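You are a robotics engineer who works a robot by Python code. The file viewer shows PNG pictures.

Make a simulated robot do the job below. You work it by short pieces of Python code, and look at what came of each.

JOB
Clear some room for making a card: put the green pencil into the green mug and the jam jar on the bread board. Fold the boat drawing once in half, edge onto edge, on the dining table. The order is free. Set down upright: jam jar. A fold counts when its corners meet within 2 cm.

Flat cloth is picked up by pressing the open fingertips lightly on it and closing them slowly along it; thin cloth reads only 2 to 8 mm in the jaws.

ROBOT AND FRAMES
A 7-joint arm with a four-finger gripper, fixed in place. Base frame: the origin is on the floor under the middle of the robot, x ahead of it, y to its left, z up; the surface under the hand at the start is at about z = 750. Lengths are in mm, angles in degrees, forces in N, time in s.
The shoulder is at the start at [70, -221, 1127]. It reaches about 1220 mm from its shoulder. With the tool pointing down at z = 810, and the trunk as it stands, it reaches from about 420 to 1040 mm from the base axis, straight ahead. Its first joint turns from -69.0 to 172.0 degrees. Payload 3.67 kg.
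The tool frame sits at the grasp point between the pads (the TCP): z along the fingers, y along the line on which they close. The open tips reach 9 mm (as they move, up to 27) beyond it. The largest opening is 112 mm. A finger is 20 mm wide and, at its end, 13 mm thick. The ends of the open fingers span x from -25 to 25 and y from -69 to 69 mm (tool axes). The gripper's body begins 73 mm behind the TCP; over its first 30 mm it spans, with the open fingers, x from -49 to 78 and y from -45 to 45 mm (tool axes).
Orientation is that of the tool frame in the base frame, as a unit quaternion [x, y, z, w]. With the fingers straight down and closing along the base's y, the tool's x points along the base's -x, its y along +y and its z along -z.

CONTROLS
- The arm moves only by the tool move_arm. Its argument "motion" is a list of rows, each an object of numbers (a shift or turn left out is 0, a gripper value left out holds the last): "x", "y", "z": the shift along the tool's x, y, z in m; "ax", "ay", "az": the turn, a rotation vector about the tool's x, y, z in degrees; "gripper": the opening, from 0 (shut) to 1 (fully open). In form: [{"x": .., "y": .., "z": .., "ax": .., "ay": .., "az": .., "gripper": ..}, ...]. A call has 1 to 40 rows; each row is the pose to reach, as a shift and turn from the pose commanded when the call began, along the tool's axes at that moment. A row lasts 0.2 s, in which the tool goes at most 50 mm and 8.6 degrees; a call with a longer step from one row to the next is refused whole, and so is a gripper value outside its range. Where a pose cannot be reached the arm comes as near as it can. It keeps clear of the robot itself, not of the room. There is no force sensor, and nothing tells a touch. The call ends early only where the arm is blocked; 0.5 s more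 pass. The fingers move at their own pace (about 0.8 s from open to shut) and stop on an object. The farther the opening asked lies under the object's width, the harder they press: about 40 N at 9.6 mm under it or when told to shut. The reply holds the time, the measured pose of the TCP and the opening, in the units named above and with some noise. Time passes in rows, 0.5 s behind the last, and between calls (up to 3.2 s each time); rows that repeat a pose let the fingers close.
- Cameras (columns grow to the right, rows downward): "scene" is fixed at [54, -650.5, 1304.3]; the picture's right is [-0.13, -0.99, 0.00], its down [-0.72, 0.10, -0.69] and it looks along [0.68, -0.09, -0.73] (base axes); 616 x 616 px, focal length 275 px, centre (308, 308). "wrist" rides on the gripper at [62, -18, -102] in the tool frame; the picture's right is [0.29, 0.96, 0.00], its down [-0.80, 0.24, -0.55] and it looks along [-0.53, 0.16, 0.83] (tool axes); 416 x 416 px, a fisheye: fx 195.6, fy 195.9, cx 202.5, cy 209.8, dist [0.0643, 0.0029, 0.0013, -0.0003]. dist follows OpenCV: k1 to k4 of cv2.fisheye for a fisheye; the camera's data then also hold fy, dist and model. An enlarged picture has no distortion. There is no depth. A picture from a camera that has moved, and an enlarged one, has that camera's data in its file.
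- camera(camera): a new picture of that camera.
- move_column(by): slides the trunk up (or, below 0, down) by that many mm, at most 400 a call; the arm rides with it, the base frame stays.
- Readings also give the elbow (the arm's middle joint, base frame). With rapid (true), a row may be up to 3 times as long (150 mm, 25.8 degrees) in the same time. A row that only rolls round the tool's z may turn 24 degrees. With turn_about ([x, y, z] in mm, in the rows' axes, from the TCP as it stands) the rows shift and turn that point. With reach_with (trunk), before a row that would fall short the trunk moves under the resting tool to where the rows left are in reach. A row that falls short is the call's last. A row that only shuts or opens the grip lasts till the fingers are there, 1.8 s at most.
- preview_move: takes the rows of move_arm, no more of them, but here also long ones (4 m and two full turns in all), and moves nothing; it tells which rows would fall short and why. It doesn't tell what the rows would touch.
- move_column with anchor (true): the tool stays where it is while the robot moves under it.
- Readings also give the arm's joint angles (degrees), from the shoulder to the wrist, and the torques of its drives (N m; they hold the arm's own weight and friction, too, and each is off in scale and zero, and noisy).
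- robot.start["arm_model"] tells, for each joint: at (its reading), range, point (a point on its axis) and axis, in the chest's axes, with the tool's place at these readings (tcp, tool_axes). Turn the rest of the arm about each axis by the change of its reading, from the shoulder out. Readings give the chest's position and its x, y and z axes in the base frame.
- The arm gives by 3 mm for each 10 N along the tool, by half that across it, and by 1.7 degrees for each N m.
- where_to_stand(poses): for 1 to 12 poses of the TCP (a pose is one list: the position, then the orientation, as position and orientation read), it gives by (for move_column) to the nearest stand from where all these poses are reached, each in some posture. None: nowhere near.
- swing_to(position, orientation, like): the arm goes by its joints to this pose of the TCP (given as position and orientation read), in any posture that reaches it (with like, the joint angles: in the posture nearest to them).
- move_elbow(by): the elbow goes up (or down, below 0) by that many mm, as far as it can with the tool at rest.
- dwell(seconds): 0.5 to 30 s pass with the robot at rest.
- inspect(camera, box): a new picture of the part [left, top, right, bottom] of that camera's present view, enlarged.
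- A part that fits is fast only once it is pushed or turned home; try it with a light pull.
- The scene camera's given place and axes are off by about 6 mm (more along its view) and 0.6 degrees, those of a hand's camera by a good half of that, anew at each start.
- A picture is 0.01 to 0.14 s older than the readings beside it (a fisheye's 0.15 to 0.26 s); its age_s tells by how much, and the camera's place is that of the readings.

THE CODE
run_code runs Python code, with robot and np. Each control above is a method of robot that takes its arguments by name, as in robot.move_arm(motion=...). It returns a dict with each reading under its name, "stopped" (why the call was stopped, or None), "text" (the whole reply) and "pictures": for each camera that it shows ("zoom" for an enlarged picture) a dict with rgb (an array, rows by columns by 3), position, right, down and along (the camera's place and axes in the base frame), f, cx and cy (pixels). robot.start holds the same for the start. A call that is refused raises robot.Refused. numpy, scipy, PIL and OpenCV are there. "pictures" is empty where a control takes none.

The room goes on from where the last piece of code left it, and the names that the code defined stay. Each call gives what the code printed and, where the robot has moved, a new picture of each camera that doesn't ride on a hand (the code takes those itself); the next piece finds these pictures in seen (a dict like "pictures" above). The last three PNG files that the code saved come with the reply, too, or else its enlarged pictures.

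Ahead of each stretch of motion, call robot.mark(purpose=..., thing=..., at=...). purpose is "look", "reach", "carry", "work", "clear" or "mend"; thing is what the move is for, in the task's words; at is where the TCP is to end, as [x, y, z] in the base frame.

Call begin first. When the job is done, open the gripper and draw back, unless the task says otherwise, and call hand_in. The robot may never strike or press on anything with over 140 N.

Request:
begin()

```text
The code runs in /workdir/runs/start0.
time: 0.0
position: [426.8, -596.1, 1061.2]
orientation: [0.0, 1.0, 0.0, 0.001]
opening: 112.1
joint angles: [163.9, 6.1, -49.1, 123.3, 12.3, -42.2, -58.1]
joint torques: [23.08, -19.68, -3.92, -14.08, 0.36, 0.25, -0.08]
elbow: [236.6, -301.3, 1614.4]
trunk travel left (down, up): [-575.0, 265.0]
chest position: [0.5, 0.0, 1126.3]
chest axes: [[1.0, 0.0002, -0.0001], [-0.0002, 1.0, 0.0005], [0.0001, -0.0005, 1.0]]
at 0 s; pictures: scene
```

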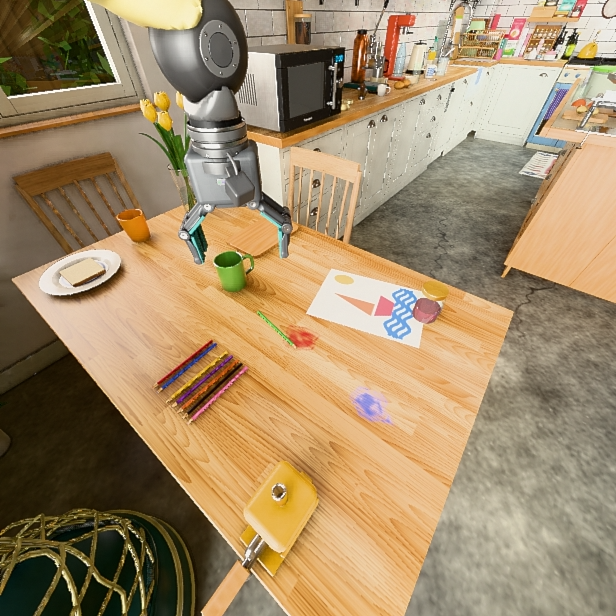

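```python
print(robot.start.keys())
for k,v in robot.start.items():
    if k!='pictures': print(k, v)
p=robot.start['pictures']['scene']
for k,v in p.items():
    if k!='rgb': print(k,v)
from PIL import Image
r=robot.inspect(camera='scene', box=[290,240,470,370])
print(r['text']); 
Image.fromarray(r['pictures']['zoom']['rgb']).save('z1.png')
r=robot.inspect(camera='scene', box=[160,170,330,340])
Image.fromarray(r['pictures']['zoom']['rgb']).save('z2.png')
r=robot.camera(camera='wrist')
print(r['text']); 
Image.fromarray(r['pictures']['wrist']['rgb']).save('w.png')
```

```text
dict_keys(['stopped', 'text', 'time', 'position', 'orientation', 'opening', 'joint angles', 'joint torques', 'elbow', 'trunk travel left (down, up)', 'chest position', 'chest axes', 'pictures', 'arm_model'])
stopped None
text time: 0.0
position: [426.8, -596.1, 1061.2]
orientation: [0.0, 1.0, 0.0, 0.001]
opening: 112.1
joint angles: [163.9, 6.1, -49.1, 123.3, 12.3, -42.2, -58.1]
joint torques: [23.08, -19.68, -3.92, -14.08, 0.36, 0.25, -0.08]
elbow: [236.6, -301.3, 1614.4]
trunk travel left (down, up): [-575.0, 265.0]
chest position: [0.5, 0.0, 1126.3]
chest axes: [[1.0, 0.0002, -0.0001], [-0.0002, 1.0, 0.0005], [0.0001, -0.0005, 1.0]]
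time 0.0
position [426.8, -596.1, 1061.2]
orientation [0.0, 1.0, 0.0, 0.001]
opening 112.1
joint angles [163.9, 6.1, -49.1, 123.3, 12.3, -42.2, -58.1]
joint torques [23.08, -19.68, -3.92, -14.08, 0.36, 0.25, -0.08]
elbow [236.6, -301.3, 1614.4]
trunk travel left (down, up) [-575.0, 265.0]
chest position [0.5, 0.0, 1126.3]
chest axes [[1.0, 0.0002, -0.0001], [-0.0002, 1.0, 0.0005], [0.0001, -0.0005, 1.0]]
arm_model {'at': [163.91, 6.11, -49.14, 123.27, 12.31, -42.21, -58.07], 'range': [[-66.0, 170.0], [-23.0, 147.0], [-147.0, 147.0], [2.0, 144.0], [-164.0, 164.0], [-115.0, 115.0], [-172.0, 172.0]], 'point': [[69.9, -135.7, 0.2], [69.9, -221.0, 0.2], [112.9, -237.5, 149.2], [235.3, -303.6, 487.6], [310.5, -409.6, 397.9], [426.7, -595.9, 156.4], [426.7, -595.9, 101.4]], 'axis': [[0.0, -1.0, 0.0005], [0.9609, -0.0001, -0.277], [0.2755, -0.106, 0.9554], [0.746, 0.6504, -0.1429], [0.3558, -0.5707, -0.74], [-0.8489, -0.5286, -0.0005], [0.0009, -0.0005, -1.0]], 'slides': [False, False, False, False, False, False, False], 'tcp': [426.9, -596.0, -65.1], 'tool_axes': [[-1.0, 0.0004, -0.0009], [0.0004, 1.0, -0.0005], [0.0009, -0.0005, -1.0]]}
position [  54.  -650.5 1304.3]
right [-0.1326 -0.9912  0.    ]
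down [-0.7209  0.0964 -0.6863]
along [ 0.6803 -0.091  -0.7273]
f 274.8
cx 308.0
cy 308.0
age_s 0.035
3.42 times; it has an f, cx and cy of its own
taken
at 0 s; pictures: z1.png, z2.png, w.png
```

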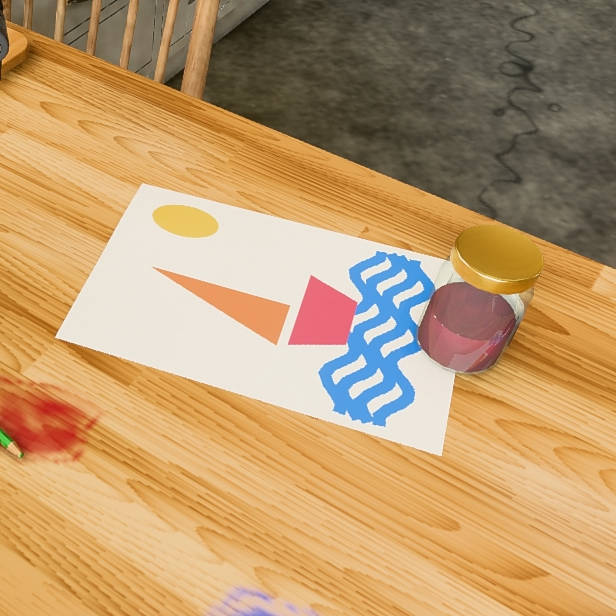

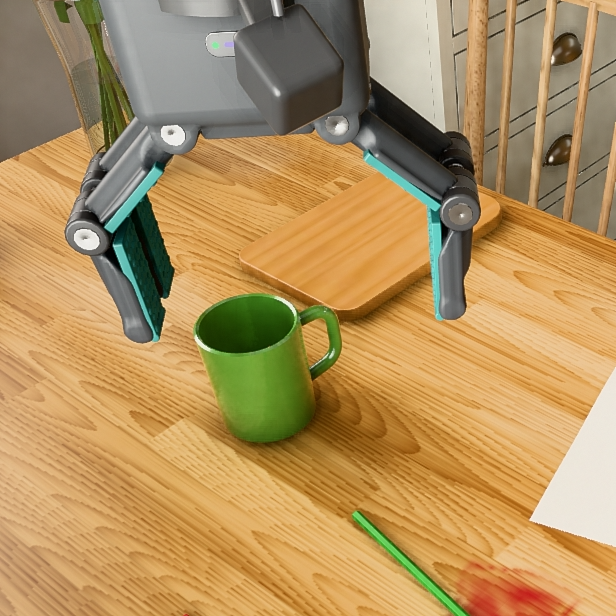

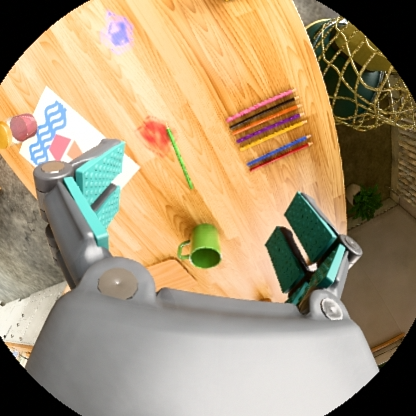

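```python
from scipy.spatial.transform import Rotation as R, Slerp
import cv2
from PIL import Image, ImageDraw
def ray(p,u,v):
    if p.get('model') and 'fish' in str(p.get('model')):
        K=np.array([[p['f'],0,p['cx']],[0,p['fy'],p['cy']],[0,0,1.]])
        xy=cv2.fisheye.undistortPoints(np.array([[[u,v]]],float),K,np.array(p['dist'],float)).ravel()
        x,y=xy
    else:
        x=(u-p['cx'])/p['f']; y=(v-p['cy'])/p.get('fy',p['f'])
    d=np.array(p['right'])*x+np.array(p['down'])*y+np.array(p['along'])
    return np.array(p['position'],float), d/np.linalg.norm(d)
def onz(p,u,v,z):
    o,d=ray(p,u,v); return o+d*(z-o[2])/d[2]
def proj(p,X):
    X=np.array(X,float)-np.array(p['position'])
    c=np.array([X@np.array(p['right']),X@np.array(p['down']),X@np.array(p['along'])])
    if p.get('model') and 'fish' in str(p.get('model')):
        r=np.hypot(c[0],c[1]); th=np.arctan2(r,c[2]); k=p['dist']
        td=th*(1+k[0]*th**2+k[1]*th**4+k[2]*th**6+k[3]*th**8)
        return np.array([p['cx']+p['f']*td*c[0]/r,p['cy']+p['fy']*td*c[1]/r])
    return np.array([p['cx']+p['f']*c[0]/c[2],p['cy']+p.get('fy',p['f'])*c[1]/c[2]])
def tri(*obs):
    A=np.zeros((3,3));b=np.zeros(3);rs=[]
    for p,u,v in obs:
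        o,d=ray(p,u,v);M=np.eye(3)-np.outer(d,d);A+=M;b+=M@o;rs.append((o,M))
    X=np.linalg.solve(A,b)
    return X,[round(float(np.linalg.norm(M@(X-o))),1) for o,M in rs]
def zoom(cam,box,name=None):
    r=robot.inspect(camera=cam,box=box); p=r['pictures']['zoom']
    if name: Image.fromarray(p['rgb']).save(name)
    return p
np.set_printoptions(precision=1,suppress=True)
w0=r['pictures']['wrist']
print({k:v for k,v in w0.items() if k!='rgb'})
zA=zoom('scene',[205,235,315,360],'z1.png')
zB=zoom('wrist',[130,110,250,290],'z2.png')
zC=zoom('wrist',[0,70,150,220],'z3.png')
print({k:v for k,v in zB.items() if k!='rgb'}, zB['rgb'].shape)
```

```text
{'position': array([ 365.4, -614.6, 1165. ]), 'right': array([-0.3,  1. ,  0. ]), 'down': array([0.8, 0.2, 0.6]), 'along': array([ 0.5,  0.2, -0.8]), 'f': 195.6, 'cx': 202.5, 'cy': 209.8, 'fy': 195.9, 'dist': array([ 0.1,  0. ,  0. , -0. ]), 'model': 'fisheye', 'age_s': 0.18}
{'position': array([ 365.4, -614.6, 1165. ]), 'right': array([-0.3,  1. ,  0. ]), 'down': array([0.8, 0.2, 0.6]), 'along': array([ 0.5,  0.2, -0.8]), 'f': 408.9, 'cx': 238.4, 'cy': 233.3, 'age_s': 0.18} (416, 416, 3)
at 0 s; pictures: z1.png, z2.png, z3.png
```

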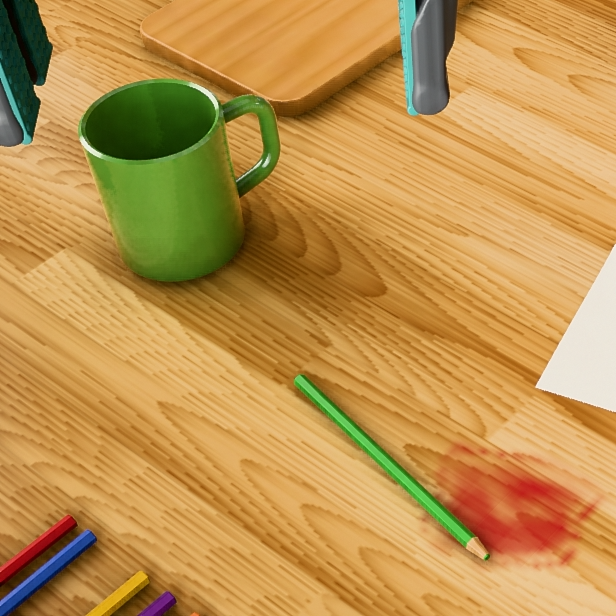

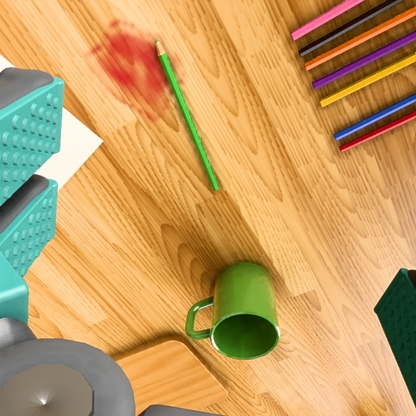

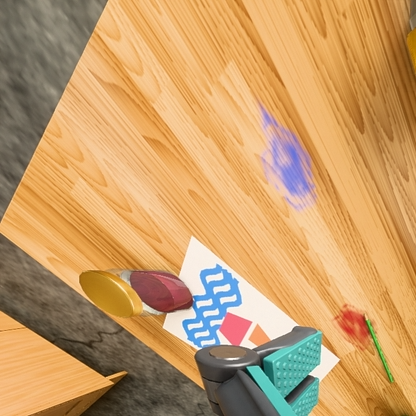

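```python
print('pencil tip', tri((zA,489,558),(zB,157,41)), onz(zA,489,558,753),onz(zB,157,41,753))
print('pencil end', tri((zA,298,379),(zB,217,190)), onz(zA,298,379,753),onz(zB,217,190,753))
print('paper corner', tri((zA,536,387),(zB,103,141)), onz(zA,536,387,750),onz(zB,103,141,750))
print('mug rim c', tri((zA,150,119),(zB,245,336)))
print('red pencil end', tri((zA,73,520),(zB,340,149)))
zD=zoom('scene',[290,240,470,370],'z1.png')
for n,(u,v) in dict(a=(55,339),b=(143,184),c=(442,455)).items(): print(n,onz(zD,u,v,750))
print('c',tri((zD,442,455),(zC,192,235)))
print('lid',tri((zD,497,251),(zC,106,292)))
zE=zoom('scene',[395,265,465,335],'z2.png')
zF=zoom('wrist',[0,100,70,170],'z3.png')
```

```text
pencil tip (array([ 448.7, -672.8,  740.1]), [2.5, 2.5]) [ 440.4 -674.6  753. ] [ 445.7 -668.6  753. ]
pencil end (array([ 585.5, -577.6,  739.9]), [3.4, 3.4]) [ 573.2 -582.6  753. ] [ 578.6 -575.5  753. ]
paper corner (array([ 568.3, -712.4,  731.2]), [2.2, 2.2]) [ 552.6 -712.5  750. ] [ 558.7 -706.   750. ]
mug rim c (array([ 696.1, -510.3,  847.3]), [3.7, 3.7])
red pencil end (array([ 493.4, -465.7,  751.6]), [3.1, 3.1])
a [ 550.8 -711.7  750. ]
b [ 733.8 -818.4  750. ]
c [ 403.7 -970.8  750. ]
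c (array([ 412. , -978.3,  736.6]), [0.2, 0.2])
lid (array([  509.5, -1028.8,   843.5]), [0.1, 0.1])
at 0 s; pictures: z1.png, z2.png, z3.png
```

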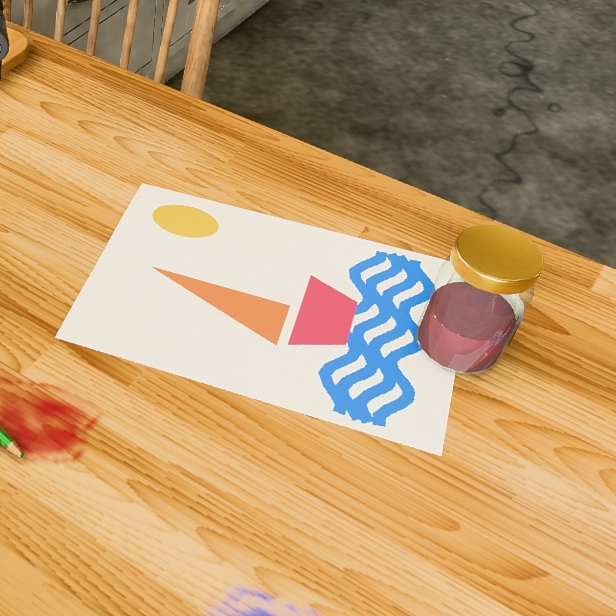

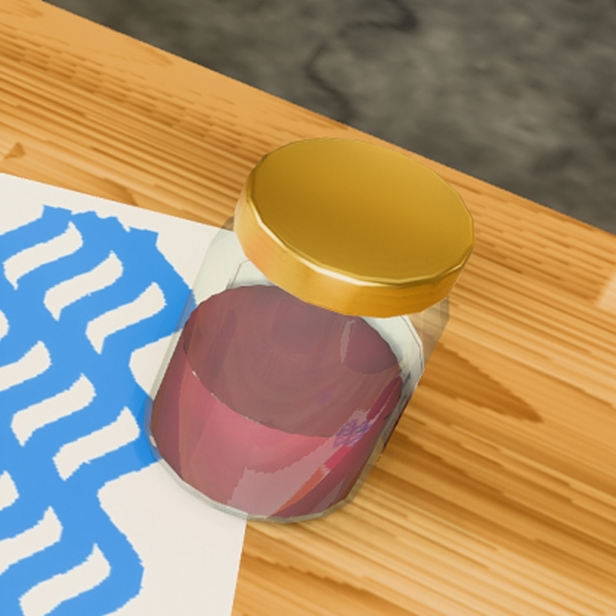

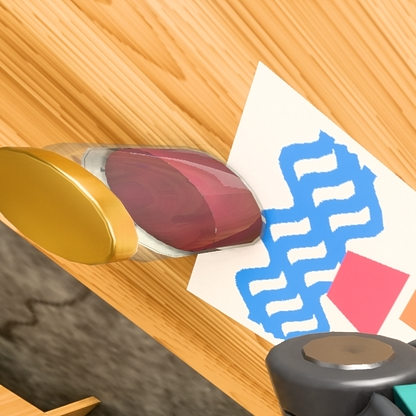

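```python
s0=robot.start['pictures']['scene']
for n,(u,v) in dict(c1=(12,279),c2=(513,312),e1=(405,614),e2=(290,614),e3=(355,246),e4=(180,207)).items(): print(n,onz(s0,u,v,750))
zG=zoom('scene',[160,170,330,340])
def onx(p,u,v,x):
    o,d=ray(p,u,v); return o+d*(x-o[0])/d[0]
T0=np.array([426.8,-596.1,1061.2])
for n,(u,v) in dict(pivL=(172,133),kneeL=(87,238),tipL=(155,341),pivR=(337,126),kneeR=(460,213),tipR=(439,319)).items(): print(n,onx(zG,u,v,426.8-25)-T0)
for n,(u,v) in dict(b1=(238,258),b2=(347,314),b3=(503,203)).items(): print(n,onz(zG,u,v,765))
for n,(u,v) in dict(l=(79,135),r=(222,103),f=(157,79),n=(140,160),c=(150,119)).items(): print(n,onz(zA,u,v,850))
print('mug base front',onz(zA,172,281,750))
print('vase',onz(s0,192,213,750))
zH=zoom('scene',[170,185,310,325],'z1.png')
zI=zoom('scene',[170,195,230,275],'z2.png')
zJ=zoom('wrist',[250,170,370,320],'z3.png')
```

```text
c1 [815.1 167.6 750. ]
c2 [  483.2 -1273.8   750. ]
e1 [  -8.9 -774.5  750. ]
e2 [  11.7 -620.3  750. ]
e3 [ 848.3 -923.8  750. ]
e4 [1229.  -259.3  750. ]
pivL [-25.   28.2  77.2]
kneeL [-25.   69.4  38.6]
tipL [-25.   57.9 -10.8]
pivR [-25.  -29.1  76.1]
kneeR [-25.  -71.   38.1]
tipR [-25.  -59.3 -11.1]
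b1 [ 915.4 -474.8  765. ]
b2 [ 810.3 -579.   765. ]
b3 [ 982.6 -739.9  765. ]
l [ 680.2 -477.4  850. ]
r [ 699.5 -554.   850. ]
f [ 727.8 -516.4  850. ]
n [ 653.5 -512.   850. ]
c [ 689.8 -514.9  850. ]
mug base front [ 665.8 -508.5  750. ]
vase [1168.7 -317.9  750. ]
at 0 s; pictures: z1.png, z2.png, z3.png
```

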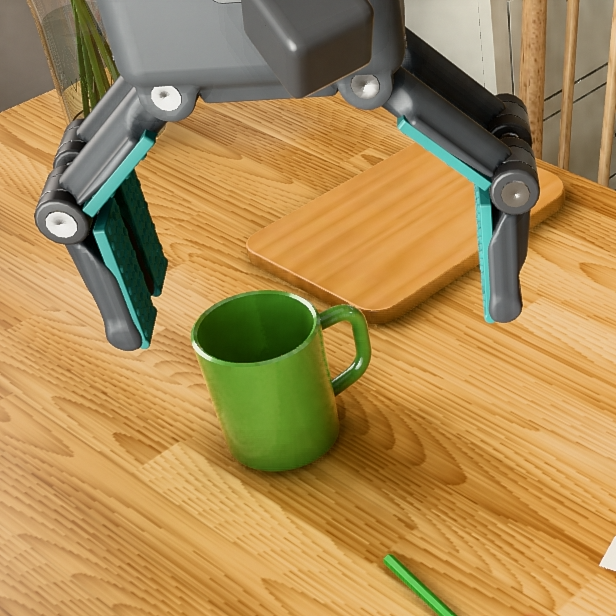

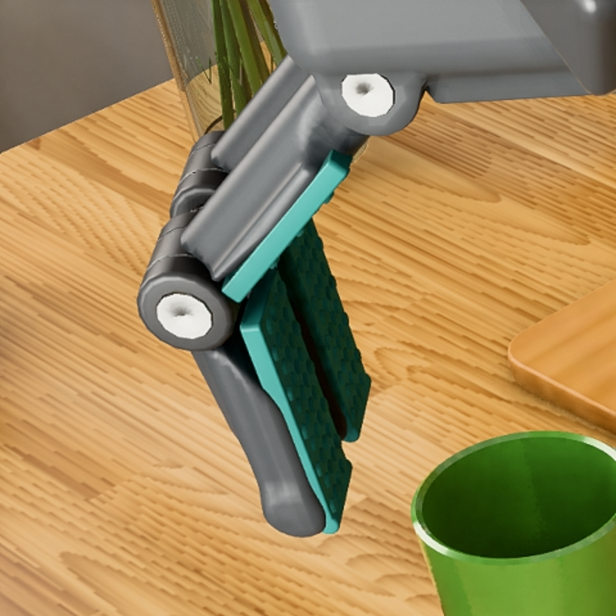

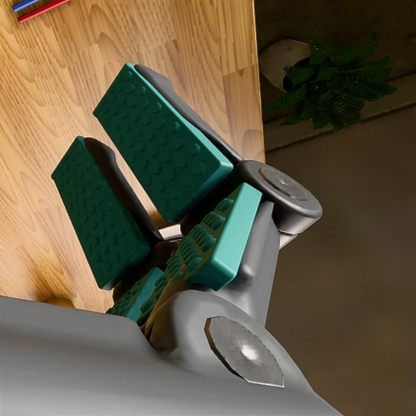

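```python
from scipy.interpolate import PchipInterpolator, CubicSpline
def ext(w):
    s=(w/2+12.5-28)/56; return 27-56*(1-np.sqrt(1-s*s))
def ori(yaw,pitch=0,roll=0):
    # yaw: heading of the tool's -x when pointing down; pitch>0 swings the fingers toward that heading; roll about the heading
    return R.from_euler('z',yaw,degrees=True)*R.from_euler('x',roll,degrees=True)*R.from_euler('y',-pitch,degrees=True)*R.from_quat([0,1,0,0])
cmd={'p':np.array([426.8,-596.1,1061.2]),'R':ori(0),'g':112.}
def rows_of(poses):
    out=[];Ri=cmd['R'].inv()
    for p,Rr,g in poses:
        s=Ri.apply(np.array(p)-cmd['p'])/1000; a=np.degrees((Ri*Rr).as_rotvec())
        row=dict(x=float(s[0]),y=float(s[1]),z=float(s[2]),ax=float(a[0]),ay=float(a[1]),az=float(a[2]))
        if g is not None: row['gripper']=float(np.clip(g/112,0,1))
        out.append(row)
    return out
def plan(wps,v=40,w=7,n=None,ease=2.0):
    # wps: (p,R,g); smooth path from the commanded pose, at most v mm and w degrees a row
    P=[cmd['p']];Q=[cmd['R']];G=[cmd['g']]
    for p,Rr,g in wps:
        P.append(np.array(p,float));Q.append(Rr if Rr is not None else Q[-1]);G.append(g if g is not None else G[-1])
    P=np.array(P)
    c=[0]
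    for i in range(1,len(P)):
        c.append(c[-1]+max(np.linalg.norm(P[i]-P[i-1])/v,np.degrees((Q[i-1].inv()*Q[i]).magnitude())/w,1e-3))
    c=np.array(c)
    fp=PchipInterpolator(c,P) ; fr=Slerp(c,R.concatenate(Q))
    ss=np.linspace(0,c[-1],600);pp=fp(ss);rr=fr(ss)
    ds=np.maximum(np.linalg.norm(np.diff(pp,axis=0),axis=1)/v,np.degrees((rr[:-1].inv()*rr[1:]).magnitude())/w)+1e-9
    S=np.r_[0,np.cumsum(ds)]
    N=n or int(np.ceil(S[-1]+ease))
    t=np.linspace(0,N,N*50+1); e=min(ease,N/2)
    vel=np.minimum(1,np.minimum(t,N-t)/e+1e-9); cs=np.r_[0,np.cumsum((vel[1:]+vel[:-1])/2)]; cs*=S[-1]/cs[-1]
    sk=np.clip(np.interp(cs[50::50],S,ss),0,c[-1])
    return [(fp(s),fr(s),float(np.interp(s,c,G))) for s in sk]
last=None
def run(poses,grip=True,**kw):
    global last
    for i in range(0,len(poses),40):
        ch=poses[i:i+40]
        rows=rows_of([(p,Rr,g if grip else None) for p,Rr,g in ch])
        last=robot.move_arm(motion=rows,**kw)
        cmd['p']=np.array(ch[-1][0]);cmd['R']=ch[-1][1]
        if grip and ch[-1][2] is not None: cmd['g']=ch[-1][2]
        e=np.array(last['position'])-cmd['p']; ea=np.degrees((R.from_quat(last['orientation'])*cmd['R'].inv()).as_rotvec())
        print('t',last['time'],'pos',last['position'],'err',e,ea,'open',last['opening'],'stopped',last['stopped'])
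        print('  q',last['joint angles'],'tau',last['joint torques'],'elbow',last['elbow'])
        if last['stopped']:
            print(last['text']); cmd['p']=np.array(last['position']);cmd['R']=R.from_quat(last['orientation']); break
    return last
def prev(wps):
    r=robot.preview_move(motion=rows_of([(p,Rr,None) for p,Rr,g in wps])); print(r['text']); return r
print(onz(zC,192,235,750), onz(zB,103,141,750), np.linalg.norm(onz(zC,192,235,750)-onz(zB,103,141,750)))
print('4th corner',onz(zF,188,289,750),onz(zF,259,62,750))
yw=34.7
prev([((545,-600,850),ori(yw),35),((545,-600,777),ori(yw),35),((560,-590,900),ori(yw,20),0),((660,-533,1020),ori(yw,75),0),((660,-533,900),ori(yw,75),0),((600,-575,950),ori(yw,70),0)])
```

```text
[ 410.5 -966.7  750. ] [ 558.7 -706.   750. ] 299.86766468249544
4th corner [  594.5 -1069.8   750. ] [ 411.9 -967.6  750. ]
every row is in reach
at 0 s; pictures: scene
```

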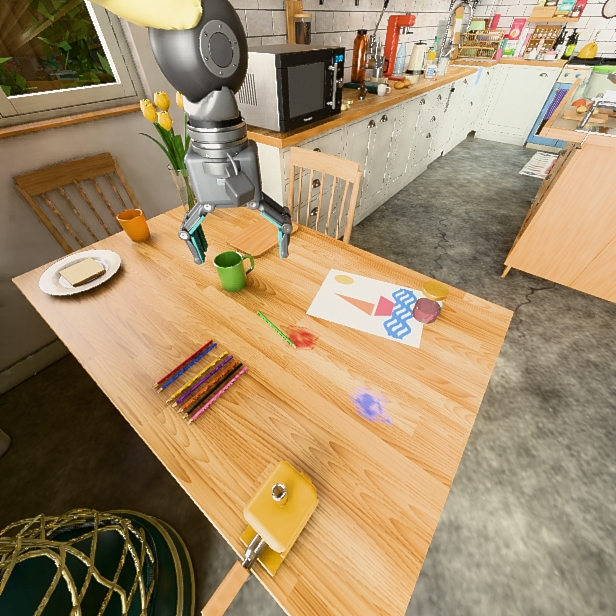

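```python
robot.mark(purpose='reach',thing='green pencil',at=[547,-597,777])
run(plan([((547,-597,850),ori(yw),36)]))
def wpic(name='w.png',scale=2):
    r=robot.camera(camera='wrist'); p=r['pictures']['wrist']
    if name: Image.fromarray(p['rgb']).resize((416*scale,416*scale),Image.LANCZOS).save(name)
    p['tcp']=np.array(last['position']);p['q']=np.array(last['orientation'])
    return p
w1=wpic()
z1=zoom('wrist',[130,40,290,300],'z1.png')
```

```text
t 2.9 pos [545.4, -598.6, 850.9] err [-1.6 -1.6  0.9] [ 0.   0.  -0.1] open 35.4 stopped None
  q [144.3, 22.9, -31.4, 113.7, 4.7, -24.9, -76.8] tau [34.58, -23.14, -1.86, -9.3, 0.34, 0.22, -0.11] elbow [368.7, -441.7, 1492.8]
at 3 s; pictures: scene, w.png, z1.png
```

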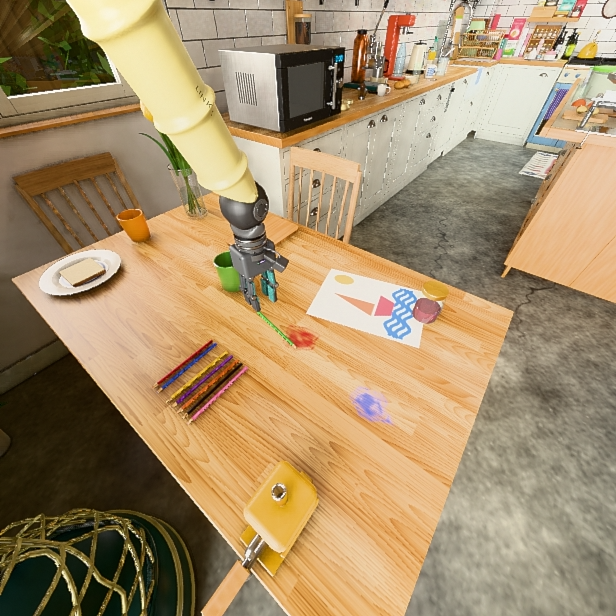

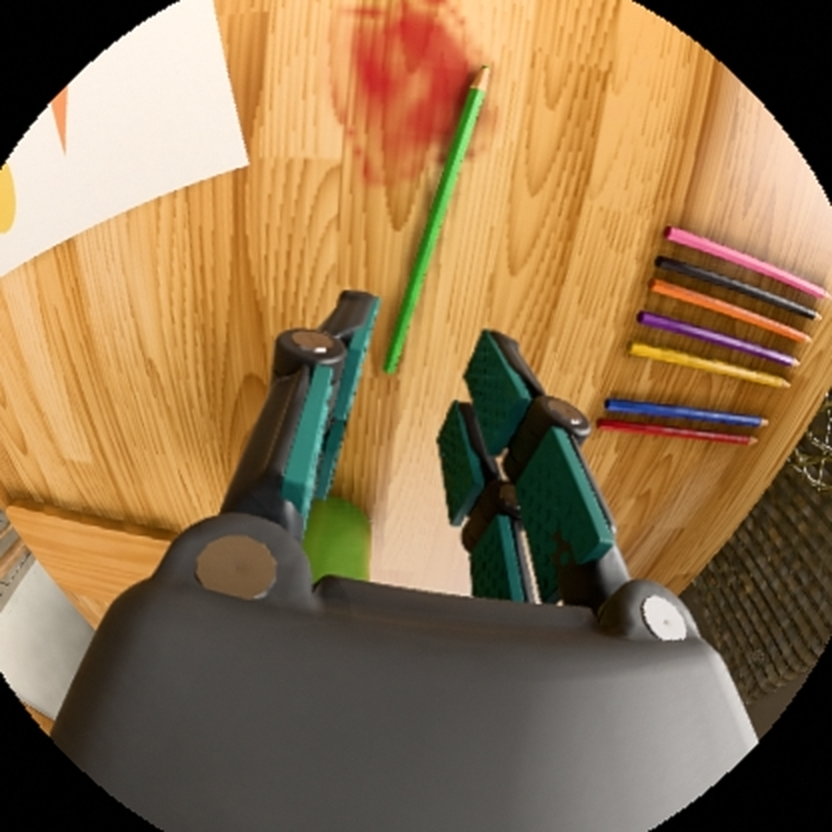

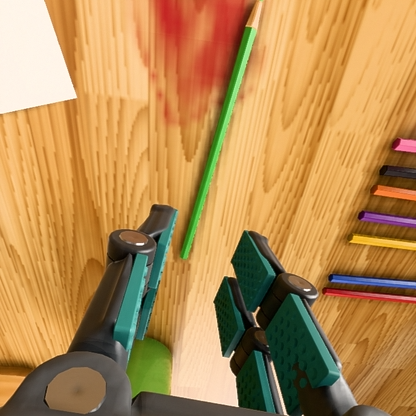

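```python
def ortho(p,x0,x1,y0,y1,z,res=1.0):
    # top view: picture up = +x, picture right = -y
    xs=np.arange(x1,x0,-res);ys=np.arange(y1,y0,-res)
    X,Y=np.meshgrid(xs,ys,indexing='ij')
    P=np.stack([X,Y,np.full_like(X,z,dtype=float)],-1)-np.array(p['position'])
    c0=P@np.array(p['right']);c1=P@np.array(p['down']);c2=P@np.array(p['along'])
    if p.get('model')=='fisheye':
        r=np.hypot(c0,c1)+1e-9;th=np.arctan2(r,c2);k=p['dist']
        td=th*(1+k[0]*th**2+k[1]*th**4+k[2]*th**6+k[3]*th**8)
        u=p['cx']+p['f']*td*c0/r;v=p['cy']+p['fy']*td*c1/r
    else:
        u=p['cx']+p['f']*c0/c2;v=p['cy']+p['f']*c1/c2
    return cv2.remap(np.ascontiguousarray(p['rgb']),u.astype(np.float32),v.astype(np.float32),cv2.INTER_CUBIC)
print(tri((zB,157,41),(w1,243,32.5)), tri((zB,217,190),(z1,184,258)), tri((zB,103,141),(z1,77,97)), tri((zB,340,149),(z1,324,292)))
print('tip',onz(w1,243,32.5,753.5),'end',onz(z1,184,258,753.5),'paper',onz(z1,77,97,750))
z2=zoom('wrist',[160,130,270,240],'z2.png')
Rt=R.from_quat(w1['q'])
for y in (-17.7,17.7):
    for x in (25,5,-5,-25):
        print(x,y,proj(z2,w1['tcp']+Rt.apply([x,y,27])))
im=np.hstack([ortho(zB,400,640,-740,-460,750,.6),ortho(w1,400,640,-740,-460,750,.6)])
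Image.fromarray(im).save('o.png')
print(w1['position'],w1['tcp'],Rt.inv().apply(w1['position']-w1['tcp']))
```

```text
(array([ 444.1, -668.5,  761.1]), [1.0, 1.0]) (array([ 575.1, -576.4,  758.3]), [0.8, 0.8]) (array([ 553.6, -703.8,  761.4]), [0.3, 0.3]) (array([ 492.3, -464.4,  757.8]), [0.3, 0.3])
tip [ 441.6 -670.4  753.5] end [ 575.9 -575.2  753.5] paper [ 556.5 -707.5  750. ]
25 -17.7 [108.4  67.8]
5 -17.7 [ 83.5 166.1]
-5 -17.7 [ 72.4 209.7]
-25 -17.7 [ 52.6 288. ]
25 17.7 [286.9 121.7]
5 17.7 [249.7 212.1]
-5 17.7 [233.2 252.5]
-25 17.7 [203.3 325.1]
[ 506.6 -648.   953.5] [ 545.4 -598.6  850.9] [  60.   -18.7 -102.6]
at 3 s; pictures: z2.png, o.png
```

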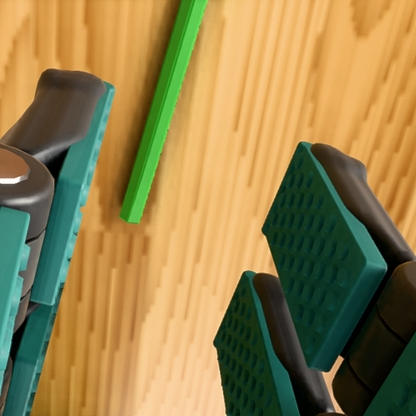

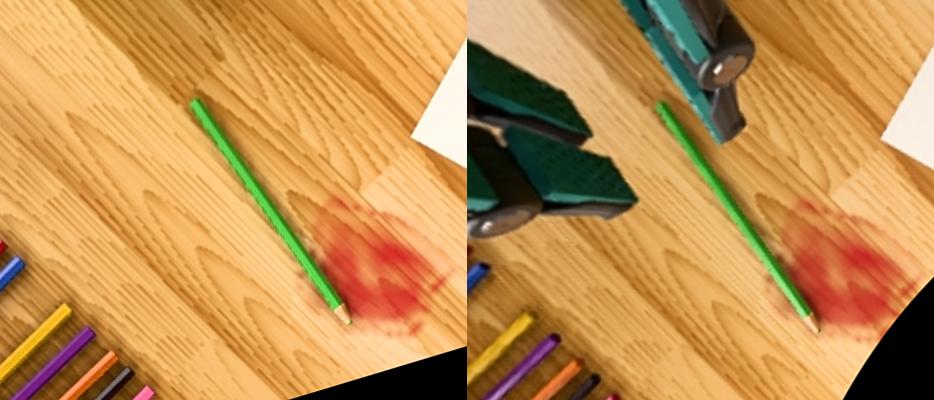

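```python
rr=[robot.camera(camera='wrist') for i in range(12)]
print(rr[0].keys())
print(np.array([r['pictures']['wrist']['position'] for r in rr]))
np.set_printoptions(precision=4)
print(np.array([r['pictures']['wrist']['along'] for r in rr]))
np.set_printoptions(precision=1)
print(zB['position'],zC['position'],zF['position'],zJ['position'],w0['position'],z1['position'],z2['position'])
```

```text
dict_keys(['stopped', 'text', 'taken', 'pictures'])
[[ 506.6 -648.   953.5]
 [ 506.6 -648.   953.5]
 [ 506.6 -648.   953.5]
 [ 506.6 -648.   953.5]
 [ 506.6 -648.   953.5]
 [ 506.6 -648.   953.5]
 [ 506.6 -648.   953.5]
 [ 506.6 -648.   953.5]
 [ 506.6 -648.   953.5]
 [ 506.6 -648.   953.5]
 [ 506.6 -648.   953.5]
 [ 506.6 -648.   953.5]]
[[ 0.346   0.432  -0.8329]
 [ 0.346   0.432  -0.8329]
 [ 0.346   0.432  -0.8329]
 [ 0.346   0.432  -0.8329]
 [ 0.346   0.432  -0.8329]
 [ 0.346   0.432  -0.8329]
 [ 0.346   0.432  -0.8329]
 [ 0.346   0.432  -0.8329]
 [ 0.346   0.432  -0.8329]
 [ 0.346   0.432  -0.8329]
 [ 0.346   0.432  -0.8329]
 [ 0.346   0.432  -0.8329]]
[ 365.4 -614.6 1165. ] [ 365.4 -614.6 1165. ] [ 365.4 -614.6 1165. ] [ 365.4 -614.6 1165. ] [ 365.4 -614.6 1165. ] [ 506.6 -648.   953.5] [ 506.6 -648.   953.5]
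at 3 s; pictures: none, as the robot has not moved
```

```python
from scipy.optimize import least_squares
def tiles(cam,boxes): return [zoom(cam,b) for b in boxes]
def match(pa,pb,x0,x1,y0,y1,z,res=0.8,win=28,step=22,sr=20,thr=0.75):
    A=ortho(pa,x0,x1,y0,y1,z,res);B=ortho(pb,x0,x1,y0,y1,z,res)
    def wood(I):
        I=I.astype(float);return (I[...,0]>I[...,2]+25)&(I[...,0]>140)&(I[...,0]>I[...,1])
    def g(I):
        I=I[...,1].astype(np.float32);return cv2.GaussianBlur(I,(0,0),1.2)-cv2.GaussianBlur(I,(0,0),8)
    ga,gb=g(A),g(B);wa,wb=wood(A),wood(B);out=[]
    for i in range(win+sr,A.shape[0]-win-sr,step):
        for j in range(win+sr,A.shape[1]-win-sr,step):
            if wa[i-win:i+win,j-win:j+win].mean()<.995 or wb[i-win-6:i+win+6,j-win-6:j+win+6].mean()<.99: continue
            m=cv2.matchTemplate(gb[i-win-sr:i+win+sr,j-win-sr:j+win+sr],ga[i-win:i+win,j-win:j+win],cv2.TM_CCOEFF_NORMED)
            a,b=np.unravel_index(m.argmax(),m.shape)
            if m.max()<thr or not(0<a<2*sr and 0<b<2*sr): continue
            s=m[a-1:a+2,b-1:b+2].astype(float)
            gr=np.array([s[2,1]-s[0,1],s[1,2]-s[1,0]])/2
            H=-np.array([[s[2,1]+s[0,1]-2*s[1,1],(s[2,2]+s[0,0]-s[0,2]-s[2,0])/4],[(s[2,2]+s[0,0]-s[0,2]-s[2,0])/4,s[1,2]+s[1,0]-2*s[1,1]]])
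            if np.linalg.eigvalsh(H).min()<0.002: continue
            dd=np.linalg.solve(H,gr)
            if np.abs(dd).max()>1.5: continue
            Xa=np.array([x1-i*res,y1-j*res,z]);Xb=Xa-np.array([(a-sr+dd[0])*res,(b-sr+dd[1])*res,0])
            out.append((Xa,Xb,m.max(),H))
    return out
m01=match(w0,w1,300,800,-850,-400,752,thr=.6)
m0b=match(zB,w1,380,720,-780,-440,752,thr=.6)
print(len(m01),len(m0b))
for Xa,Xb,s,H in m01+m0b: print(Xa,Xb-Xa,round(s,2))
```

```text
101 45
[ 761.6 -614.4  752. ] [1.7 0.6 0. ] 0.79
[ 761.6 -632.   752. ] [2.  0.8 0. ] 0.69
[ 761.6 -649.6  752. ] [2.4 0.4 0. ] 0.68
[ 761.6 -667.2  752. ] [ 1.5 -0.7  0. ] 0.82
[ 761.6 -684.8  752. ] [-0.6 -2.6  0. ] 0.86
[ 761.6 -702.4  752. ] [ 1.  -0.9  0. ] 0.9
[ 761.6 -720.   752. ] [ 0.4 -1.5  0. ] 0.86
[ 761.6 -737.6  752. ] [ 0.4 -1.5  0. ] 0.79
[ 744.  -614.4  752. ] [1.4 0.1 0. ] 0.78
[ 744. -632.  752.] [1.8 0.6 0. ] 0.7
[ 744.  -649.6  752. ] [2.2 0.6 0. ] 0.68
[ 744.  -667.2  752. ] [1.8 0.1 0. ] 0.7
[ 744.  -684.8  752. ] [ 0.9 -1.   0. ] 0.83
[ 744.  -702.4  752. ] [ 1.6 -0.4  0. ] 0.89
[ 744. -720.  752.] [ 0.9 -0.9  0. ] 0.88
[ 744.  -737.6  752. ] [ 0.4 -1.4  0. ] 0.82
[ 726.4 -632.   752. ] [1.5 0.2 0. ] 0.73
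[ 726.4 -649.6  752. ] [ 1.1 -0.1  0. ] 0.72
[ 726.4 -667.2  752. ] [ 1.  -0.2  0. ] 0.71
[ 726.4 -684.8  752. ] [ 1.  -0.7  0. ] 0.79
[ 726.4 -702.4  752. ] [ 1.6 -0.2  0. ] 0.86
[ 726.4 -720.   752. ] [ 1.6 -0.1  0. ] 0.86
[ 708.8 -632.   752. ] [1.2 0.2 0. ] 0.71
[ 708.8 -649.6  752. ] [ 0.6 -0.6  0. ] 0.77
[ 708.8 -667.2  752. ] [ 0.2 -0.8  0. ] 0.81
[ 708.8 -684.8  752. ] [ 0.2 -1.1  0. ] 0.82
[ 708.8 -702.4  752. ] [ 0.9 -0.5  0. ] 0.83
[ 708.8 -720.   752. ] [ 1.3 -0.2  0. ] 0.86
[ 691.2 -632.   752. ] [0.8 0.  0. ] 0.71
[ 691.2 -649.6  752. ] [ 0.3 -0.8  0. ] 0.74
[ 691.2 -667.2  752. ] [ 0.5 -0.5  0. ] 0.83
[ 691.2 -684.8  752. ] [ 0.3 -0.9  0. ] 0.86
[ 691.2 -702.4  752. ] [ 0.9 -0.4  0. ] 0.83
[ 691.2 -720.   752. ] [ 0.9 -0.6  0. ] 0.84
[ 673.6 -438.4  752. ] [ 8.6 -5.9  0. ] 0.6
[ 673.6 -649.6  752. ] [ 0.6 -0.1  0. ] 0.72
[ 673.6 -667.2  752. ] [ 0.7 -0.2  0. ] 0.81
[ 673.6 -684.8  752. ] [ 0.9 -0.1  0. ] 0.86
[ 673.6 -702.4  752. ] [ 1. -0.  0.] 0.84
[ 673.6 -720.   752. ] [ 1.  -0.4  0. ] 0.82
[ 656.  -667.2  752. ] [ 0.7 -0.   0. ] 0.77
[ 656.  -684.8  752. ] [ 0.9 -0.1  0. ] 0.82
[ 656.  -702.4  752. ] [1.  0.1 0. ] 0.84
[ 656. -720.  752.] [1.7 0.7 0. ] 0.81
[ 638.4 -667.2  752. ] [0.7 0.  0. ] 0.78
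[ 638.4 -684.8  752. ] [ 0.7 -0.1  0. ] 0.8
[ 638.4 -702.4  752. ] [ 0.9 -0.   0. ] 0.82
[ 638.4 -720.   752. ] [-0.5 -1.3  0. ] 0.85
[ 620.8 -667.2  752. ] [ 0.4 -0.1  0. ] 0.84
[ 620.8 -684.8  752. ] [ 0.5 -0.2  0. ] 0.81
[ 620.8 -702.4  752. ] [ 0.5 -0.1  0. ] 0.81
[ 603.2 -667.2  752. ] [ 0.3 -0.1  0. ] 0.86
[ 603.2 -684.8  752. ] [-0.3 -0.8  0. ] 0.87
[ 585.6 -667.2  752. ] [ 0.1 -0.2  0. ] 0.84
[ 585.6 -684.8  752. ] [-1.  -1.4  0. ] 0.92
[ 568.  -667.2  752. ] [ 0.2 -0.1  0. ] 0.8
[ 568.  -684.8  752. ] [-0.7 -1.   0. ] 0.91
[ 550.4 -667.2  752. ] [-0.2 -0.2  0. ] 0.88
[ 550.4 -684.8  752. ] [-0.7 -0.8  0. ] 0.9
[ 532.8 -667.2  752. ] [-0.7 -0.4  0. ] 0.91
[ 532.8 -684.8  752. ] [-0.7 -0.4  0. ] 0.9
[ 515.2 -667.2  752. ] [-0.7 -0.2  0. ] 0.92
[ 515.2 -684.8  752. ] [-0.7 -0.3  0. ] 0.92
[ 515.2 -702.4  752. ] [-0.8 -0.5  0. ] 0.92
[ 497.6 -684.8  752. ] [-0.8 -0.4  0. ] 0.95
[ 497.6 -702.4  752. ] [-0.8 -0.3  0. ] 0.96
[ 480.  -526.4  752. ] [-0.9  0.1  0. ] 0.91
[ 480. -544.  752.] [-0.8  0.3  0. ] 0.92
[ 480.  -561.6  752. ] [-0.7  0.4  0. ] 0.93
[ 480.  -579.2  752. ] [-0.7  0.4  0. ] 0.92
[ 480.  -596.8  752. ] [-0.7  0.4  0. ] 0.91
[ 462.4 -544.   752. ] [-0.9  0.1  0. ] 0.91
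[ 462.4 -561.6  752. ] [-0.4  0.7  0. ] 0.94
[ 462.4 -579.2  752. ] [-0.6  0.6  0. ] 0.94
[ 462.4 -596.8  752. ] [-0.7  0.5  0. ] 0.94
[ 444.8 -561.6  752. ] [-0.5  0.6  0. ] 0.94
[ 444.8 -579.2  752. ] [-0.6  0.6  0. ] 0.96
[ 444.8 -596.8  752. ] [-0.8  0.5  0. ] 0.94
[ 444.8 -614.4  752. ] [-0.9  0.4  0. ] 0.93
[ 427.2 -579.2  752. ] [-0.8  0.5  0. ] 0.94
[ 427.2 -596.8  752. ] [-0.9  0.5  0. ] 0.95
[ 427.2 -614.4  752. ] [-1.3  0.2  0. ] 0.94
[ 427.2 -632.   752. ] [-1.3  0.2  0. ] 0.95
[ 409.6 -579.2  752. ] [-1.5  0.3  0. ] 0.9
[ 409.6 -596.8  752. ] [-1.   0.5  0. ] 0.95
[ 409.6 -614.4  752. ] [-1.5  0.   0. ] 0.96
[ 409.6 -632.   752. ] [-1.4  0.2  0. ] 0.95
[ 409.6 -649.6  752. ] [-1.1  0.5  0. ] 0.89
[ 392.  -579.2  752. ] [-1.6  0.4  0. ] 0.93
[ 392.  -596.8  752. ] [-1.6  0.5  0. ] 0.92
[ 392.  -614.4  752. ] [-1.6  0.1  0. ] 0.96
[ 392. -632.  752.] [-1.6  0.1  0. ] 0.96
[ 374.4 -579.2  752. ] [-1.6  0.5  0. ] 0.96
[ 374.4 -596.8  752. ] [-1.7  0.5  0. ] 0.95
[ 374.4 -614.4  752. ] [-1.6  0.6  0. ] 0.92
[ 374.4 -632.   752. ] [0.6 1.9 0. ] 0.68
[ 356.8 -561.6  752. ] [-1.7  0.6  0. ] 0.96
[ 356.8 -579.2  752. ] [-1.7  0.6  0. ] 0.97
[ 356.8 -596.8  752. ] [-1.4  0.9  0. ] 0.96
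[ 339.2 -544.   752. ] [-1.6  0.8  0. ] 0.91
[ 339.2 -561.6  752. ] [-1.5  1.   0. ] 0.9
[ 681.6 -636.8  752. ] [-0.4 -1.6  0. ] 0.95
[ 681.6 -654.4  752. ] [-0.2 -1.4  0. ] 0.95
[ 681.6 -672.   752. ] [-0.2 -1.4  0. ] 0.96
[ 681.6 -689.6  752. ] [-0.2 -1.5  0. ] 0.98
[ 681.6 -707.2  752. ] [-0.1 -1.5  0. ] 0.98
[ 681.6 -724.8  752. ] [-0.1 -1.7  0. ] 0.96
[ 664.  -654.4  752. ] [-0.4 -1.6  0. ] 0.97
[ 664. -672.  752.] [-0.4 -1.6  0. ] 0.96
[ 664.  -689.6  752. ] [-0.3 -1.5  0. ] 0.97
[ 664.  -707.2  752. ] [-0.2 -1.5  0. ] 0.98
[ 664.  -724.8  752. ] [-0.1 -1.6  0. ] 0.95
[ 646.4 -654.4  752. ] [-0.5 -1.5  0. ] 0.97
[ 646.4 -672.   752. ] [-0.5 -1.6  0. ] 0.97
[ 646.4 -689.6  752. ] [-0.5 -1.6  0. ] 0.98
[ 646.4 -707.2  752. ] [-0.5 -1.6  0. ] 0.97
[ 646.4 -724.8  752. ] [-0.8 -2.1  0. ] 0.92
[ 628.8 -672.   752. ] [-0.6 -1.6  0. ] 0.99
[ 628.8 -689.6  752. ] [-0.6 -1.6  0. ] 0.99
[ 628.8 -707.2  752. ] [-0.6 -1.7  0. ] 0.98
[ 611.2 -672.   752. ] [-0.7 -1.5  0. ] 0.99
[ 611.2 -689.6  752. ] [-0.7 -1.6  0. ] 0.99
[ 593.6 -672.   752. ] [-0.8 -1.5  0. ] 0.99
[ 593.6 -689.6  752. ] [-0.8 -1.5  0. ] 0.99
[ 576.  -654.4  752. ] [-0.9 -1.4  0. ] 0.96
[ 576. -672.  752.] [-0.8 -1.4  0. ] 0.99
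[ 558.4 -654.4  752. ] [-1.1 -1.4  0. ] 0.97
[ 558.4 -672.   752. ] [-0.6 -1.1  0. ] 0.97
[ 540.8 -654.4  752. ] [-1.  -1.2  0. ] 0.98
[ 540.8 -672.   752. ] [-1.2 -1.4  0. ] 0.98
[ 523.2 -672.   752. ] [-1.3 -1.4  0. ] 0.99
[ 523.2 -689.6  752. ] [-1.3 -1.4  0. ] 0.99
[ 505.6 -689.6  752. ] [-1.4 -1.4  0. ] 0.99
[ 505.6 -707.2  752. ] [-1.5 -1.5  0. ] 1.0
[ 488. -584.  752.] [-1.2 -0.8  0. ] 0.97
[ 488.  -689.6  752. ] [-1.6 -1.4  0. ] 0.99
[ 470.4 -548.8  752. ] [-1.3 -0.9  0. ] 0.98
[ 470.4 -566.4  752. ] [-1.4 -0.9  0. ] 0.99
[ 470.4 -584.   752. ] [-1.4 -0.8  0. ] 0.99
[ 470.4 -601.6  752. ] [-1.4 -0.9  0. ] 0.99
[ 452.8 -566.4  752. ] [-1.5 -0.8  0. ] 0.99
[ 452.8 -584.   752. ] [-1.5 -0.8  0. ] 0.99
[ 452.8 -601.6  752. ] [-1.5 -0.8  0. ] 0.99
[ 435.2 -584.   752. ] [-1.6 -0.8  0. ] 1.0
[ 435.2 -601.6  752. ] [-1.6 -0.8  0. ] 1.0
[ 435.2 -619.2  752. ] [-1.7 -0.8  0. ] 0.99
at 3 s; pictures: none, as the robot has not moved
```

```python
for nm,p,Rc,pc in (('w0',w0,ori(0),np.array([426.8,-596.1,1061.2])),('w1',w1,cmd['R'],cmd['p'])):
    M=np.array([p['right'],p['down'],p['along']]).T
    print(nm,np.round(Rc.inv().as_matrix()@M,4).T.tolist(),Rc.inv().apply(p['position']-pc))
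zt1=zoom('wrist',[160,135,230,205],None); zt2=zoom('wrist',[205,155,275,225],None)
Image.fromarray(np.hstack([zt1['rgb'],zt2['rgb']])).resize((1664,832),Image.LANCZOS).save('z1.png')
Image.fromarray(z2['rgb']).resize((1248,1248),Image.LANCZOS).save('z2.png')
Image.fromarray(zJ['rgb']).resize((1248,1248),Image.LANCZOS).save('z3.png')
print(z2['f'],zJ['f'])
```

```text
w0 [[0.2886, 0.9575, -0.0004], [-0.7971, 0.2399, -0.5542], [-0.5305, 0.1602, 0.8325]] [  61.4  -18.5 -103.8]
w1 [[0.2843, 0.9587, -0.0011], [-0.7987, 0.2361, -0.5534], [-0.5304, 0.1582, 0.8329]] [  62.2  -18.9 -103.5]
688.0 397.0
at 3 s; pictures: z1.png, z2.png, z3.png
```

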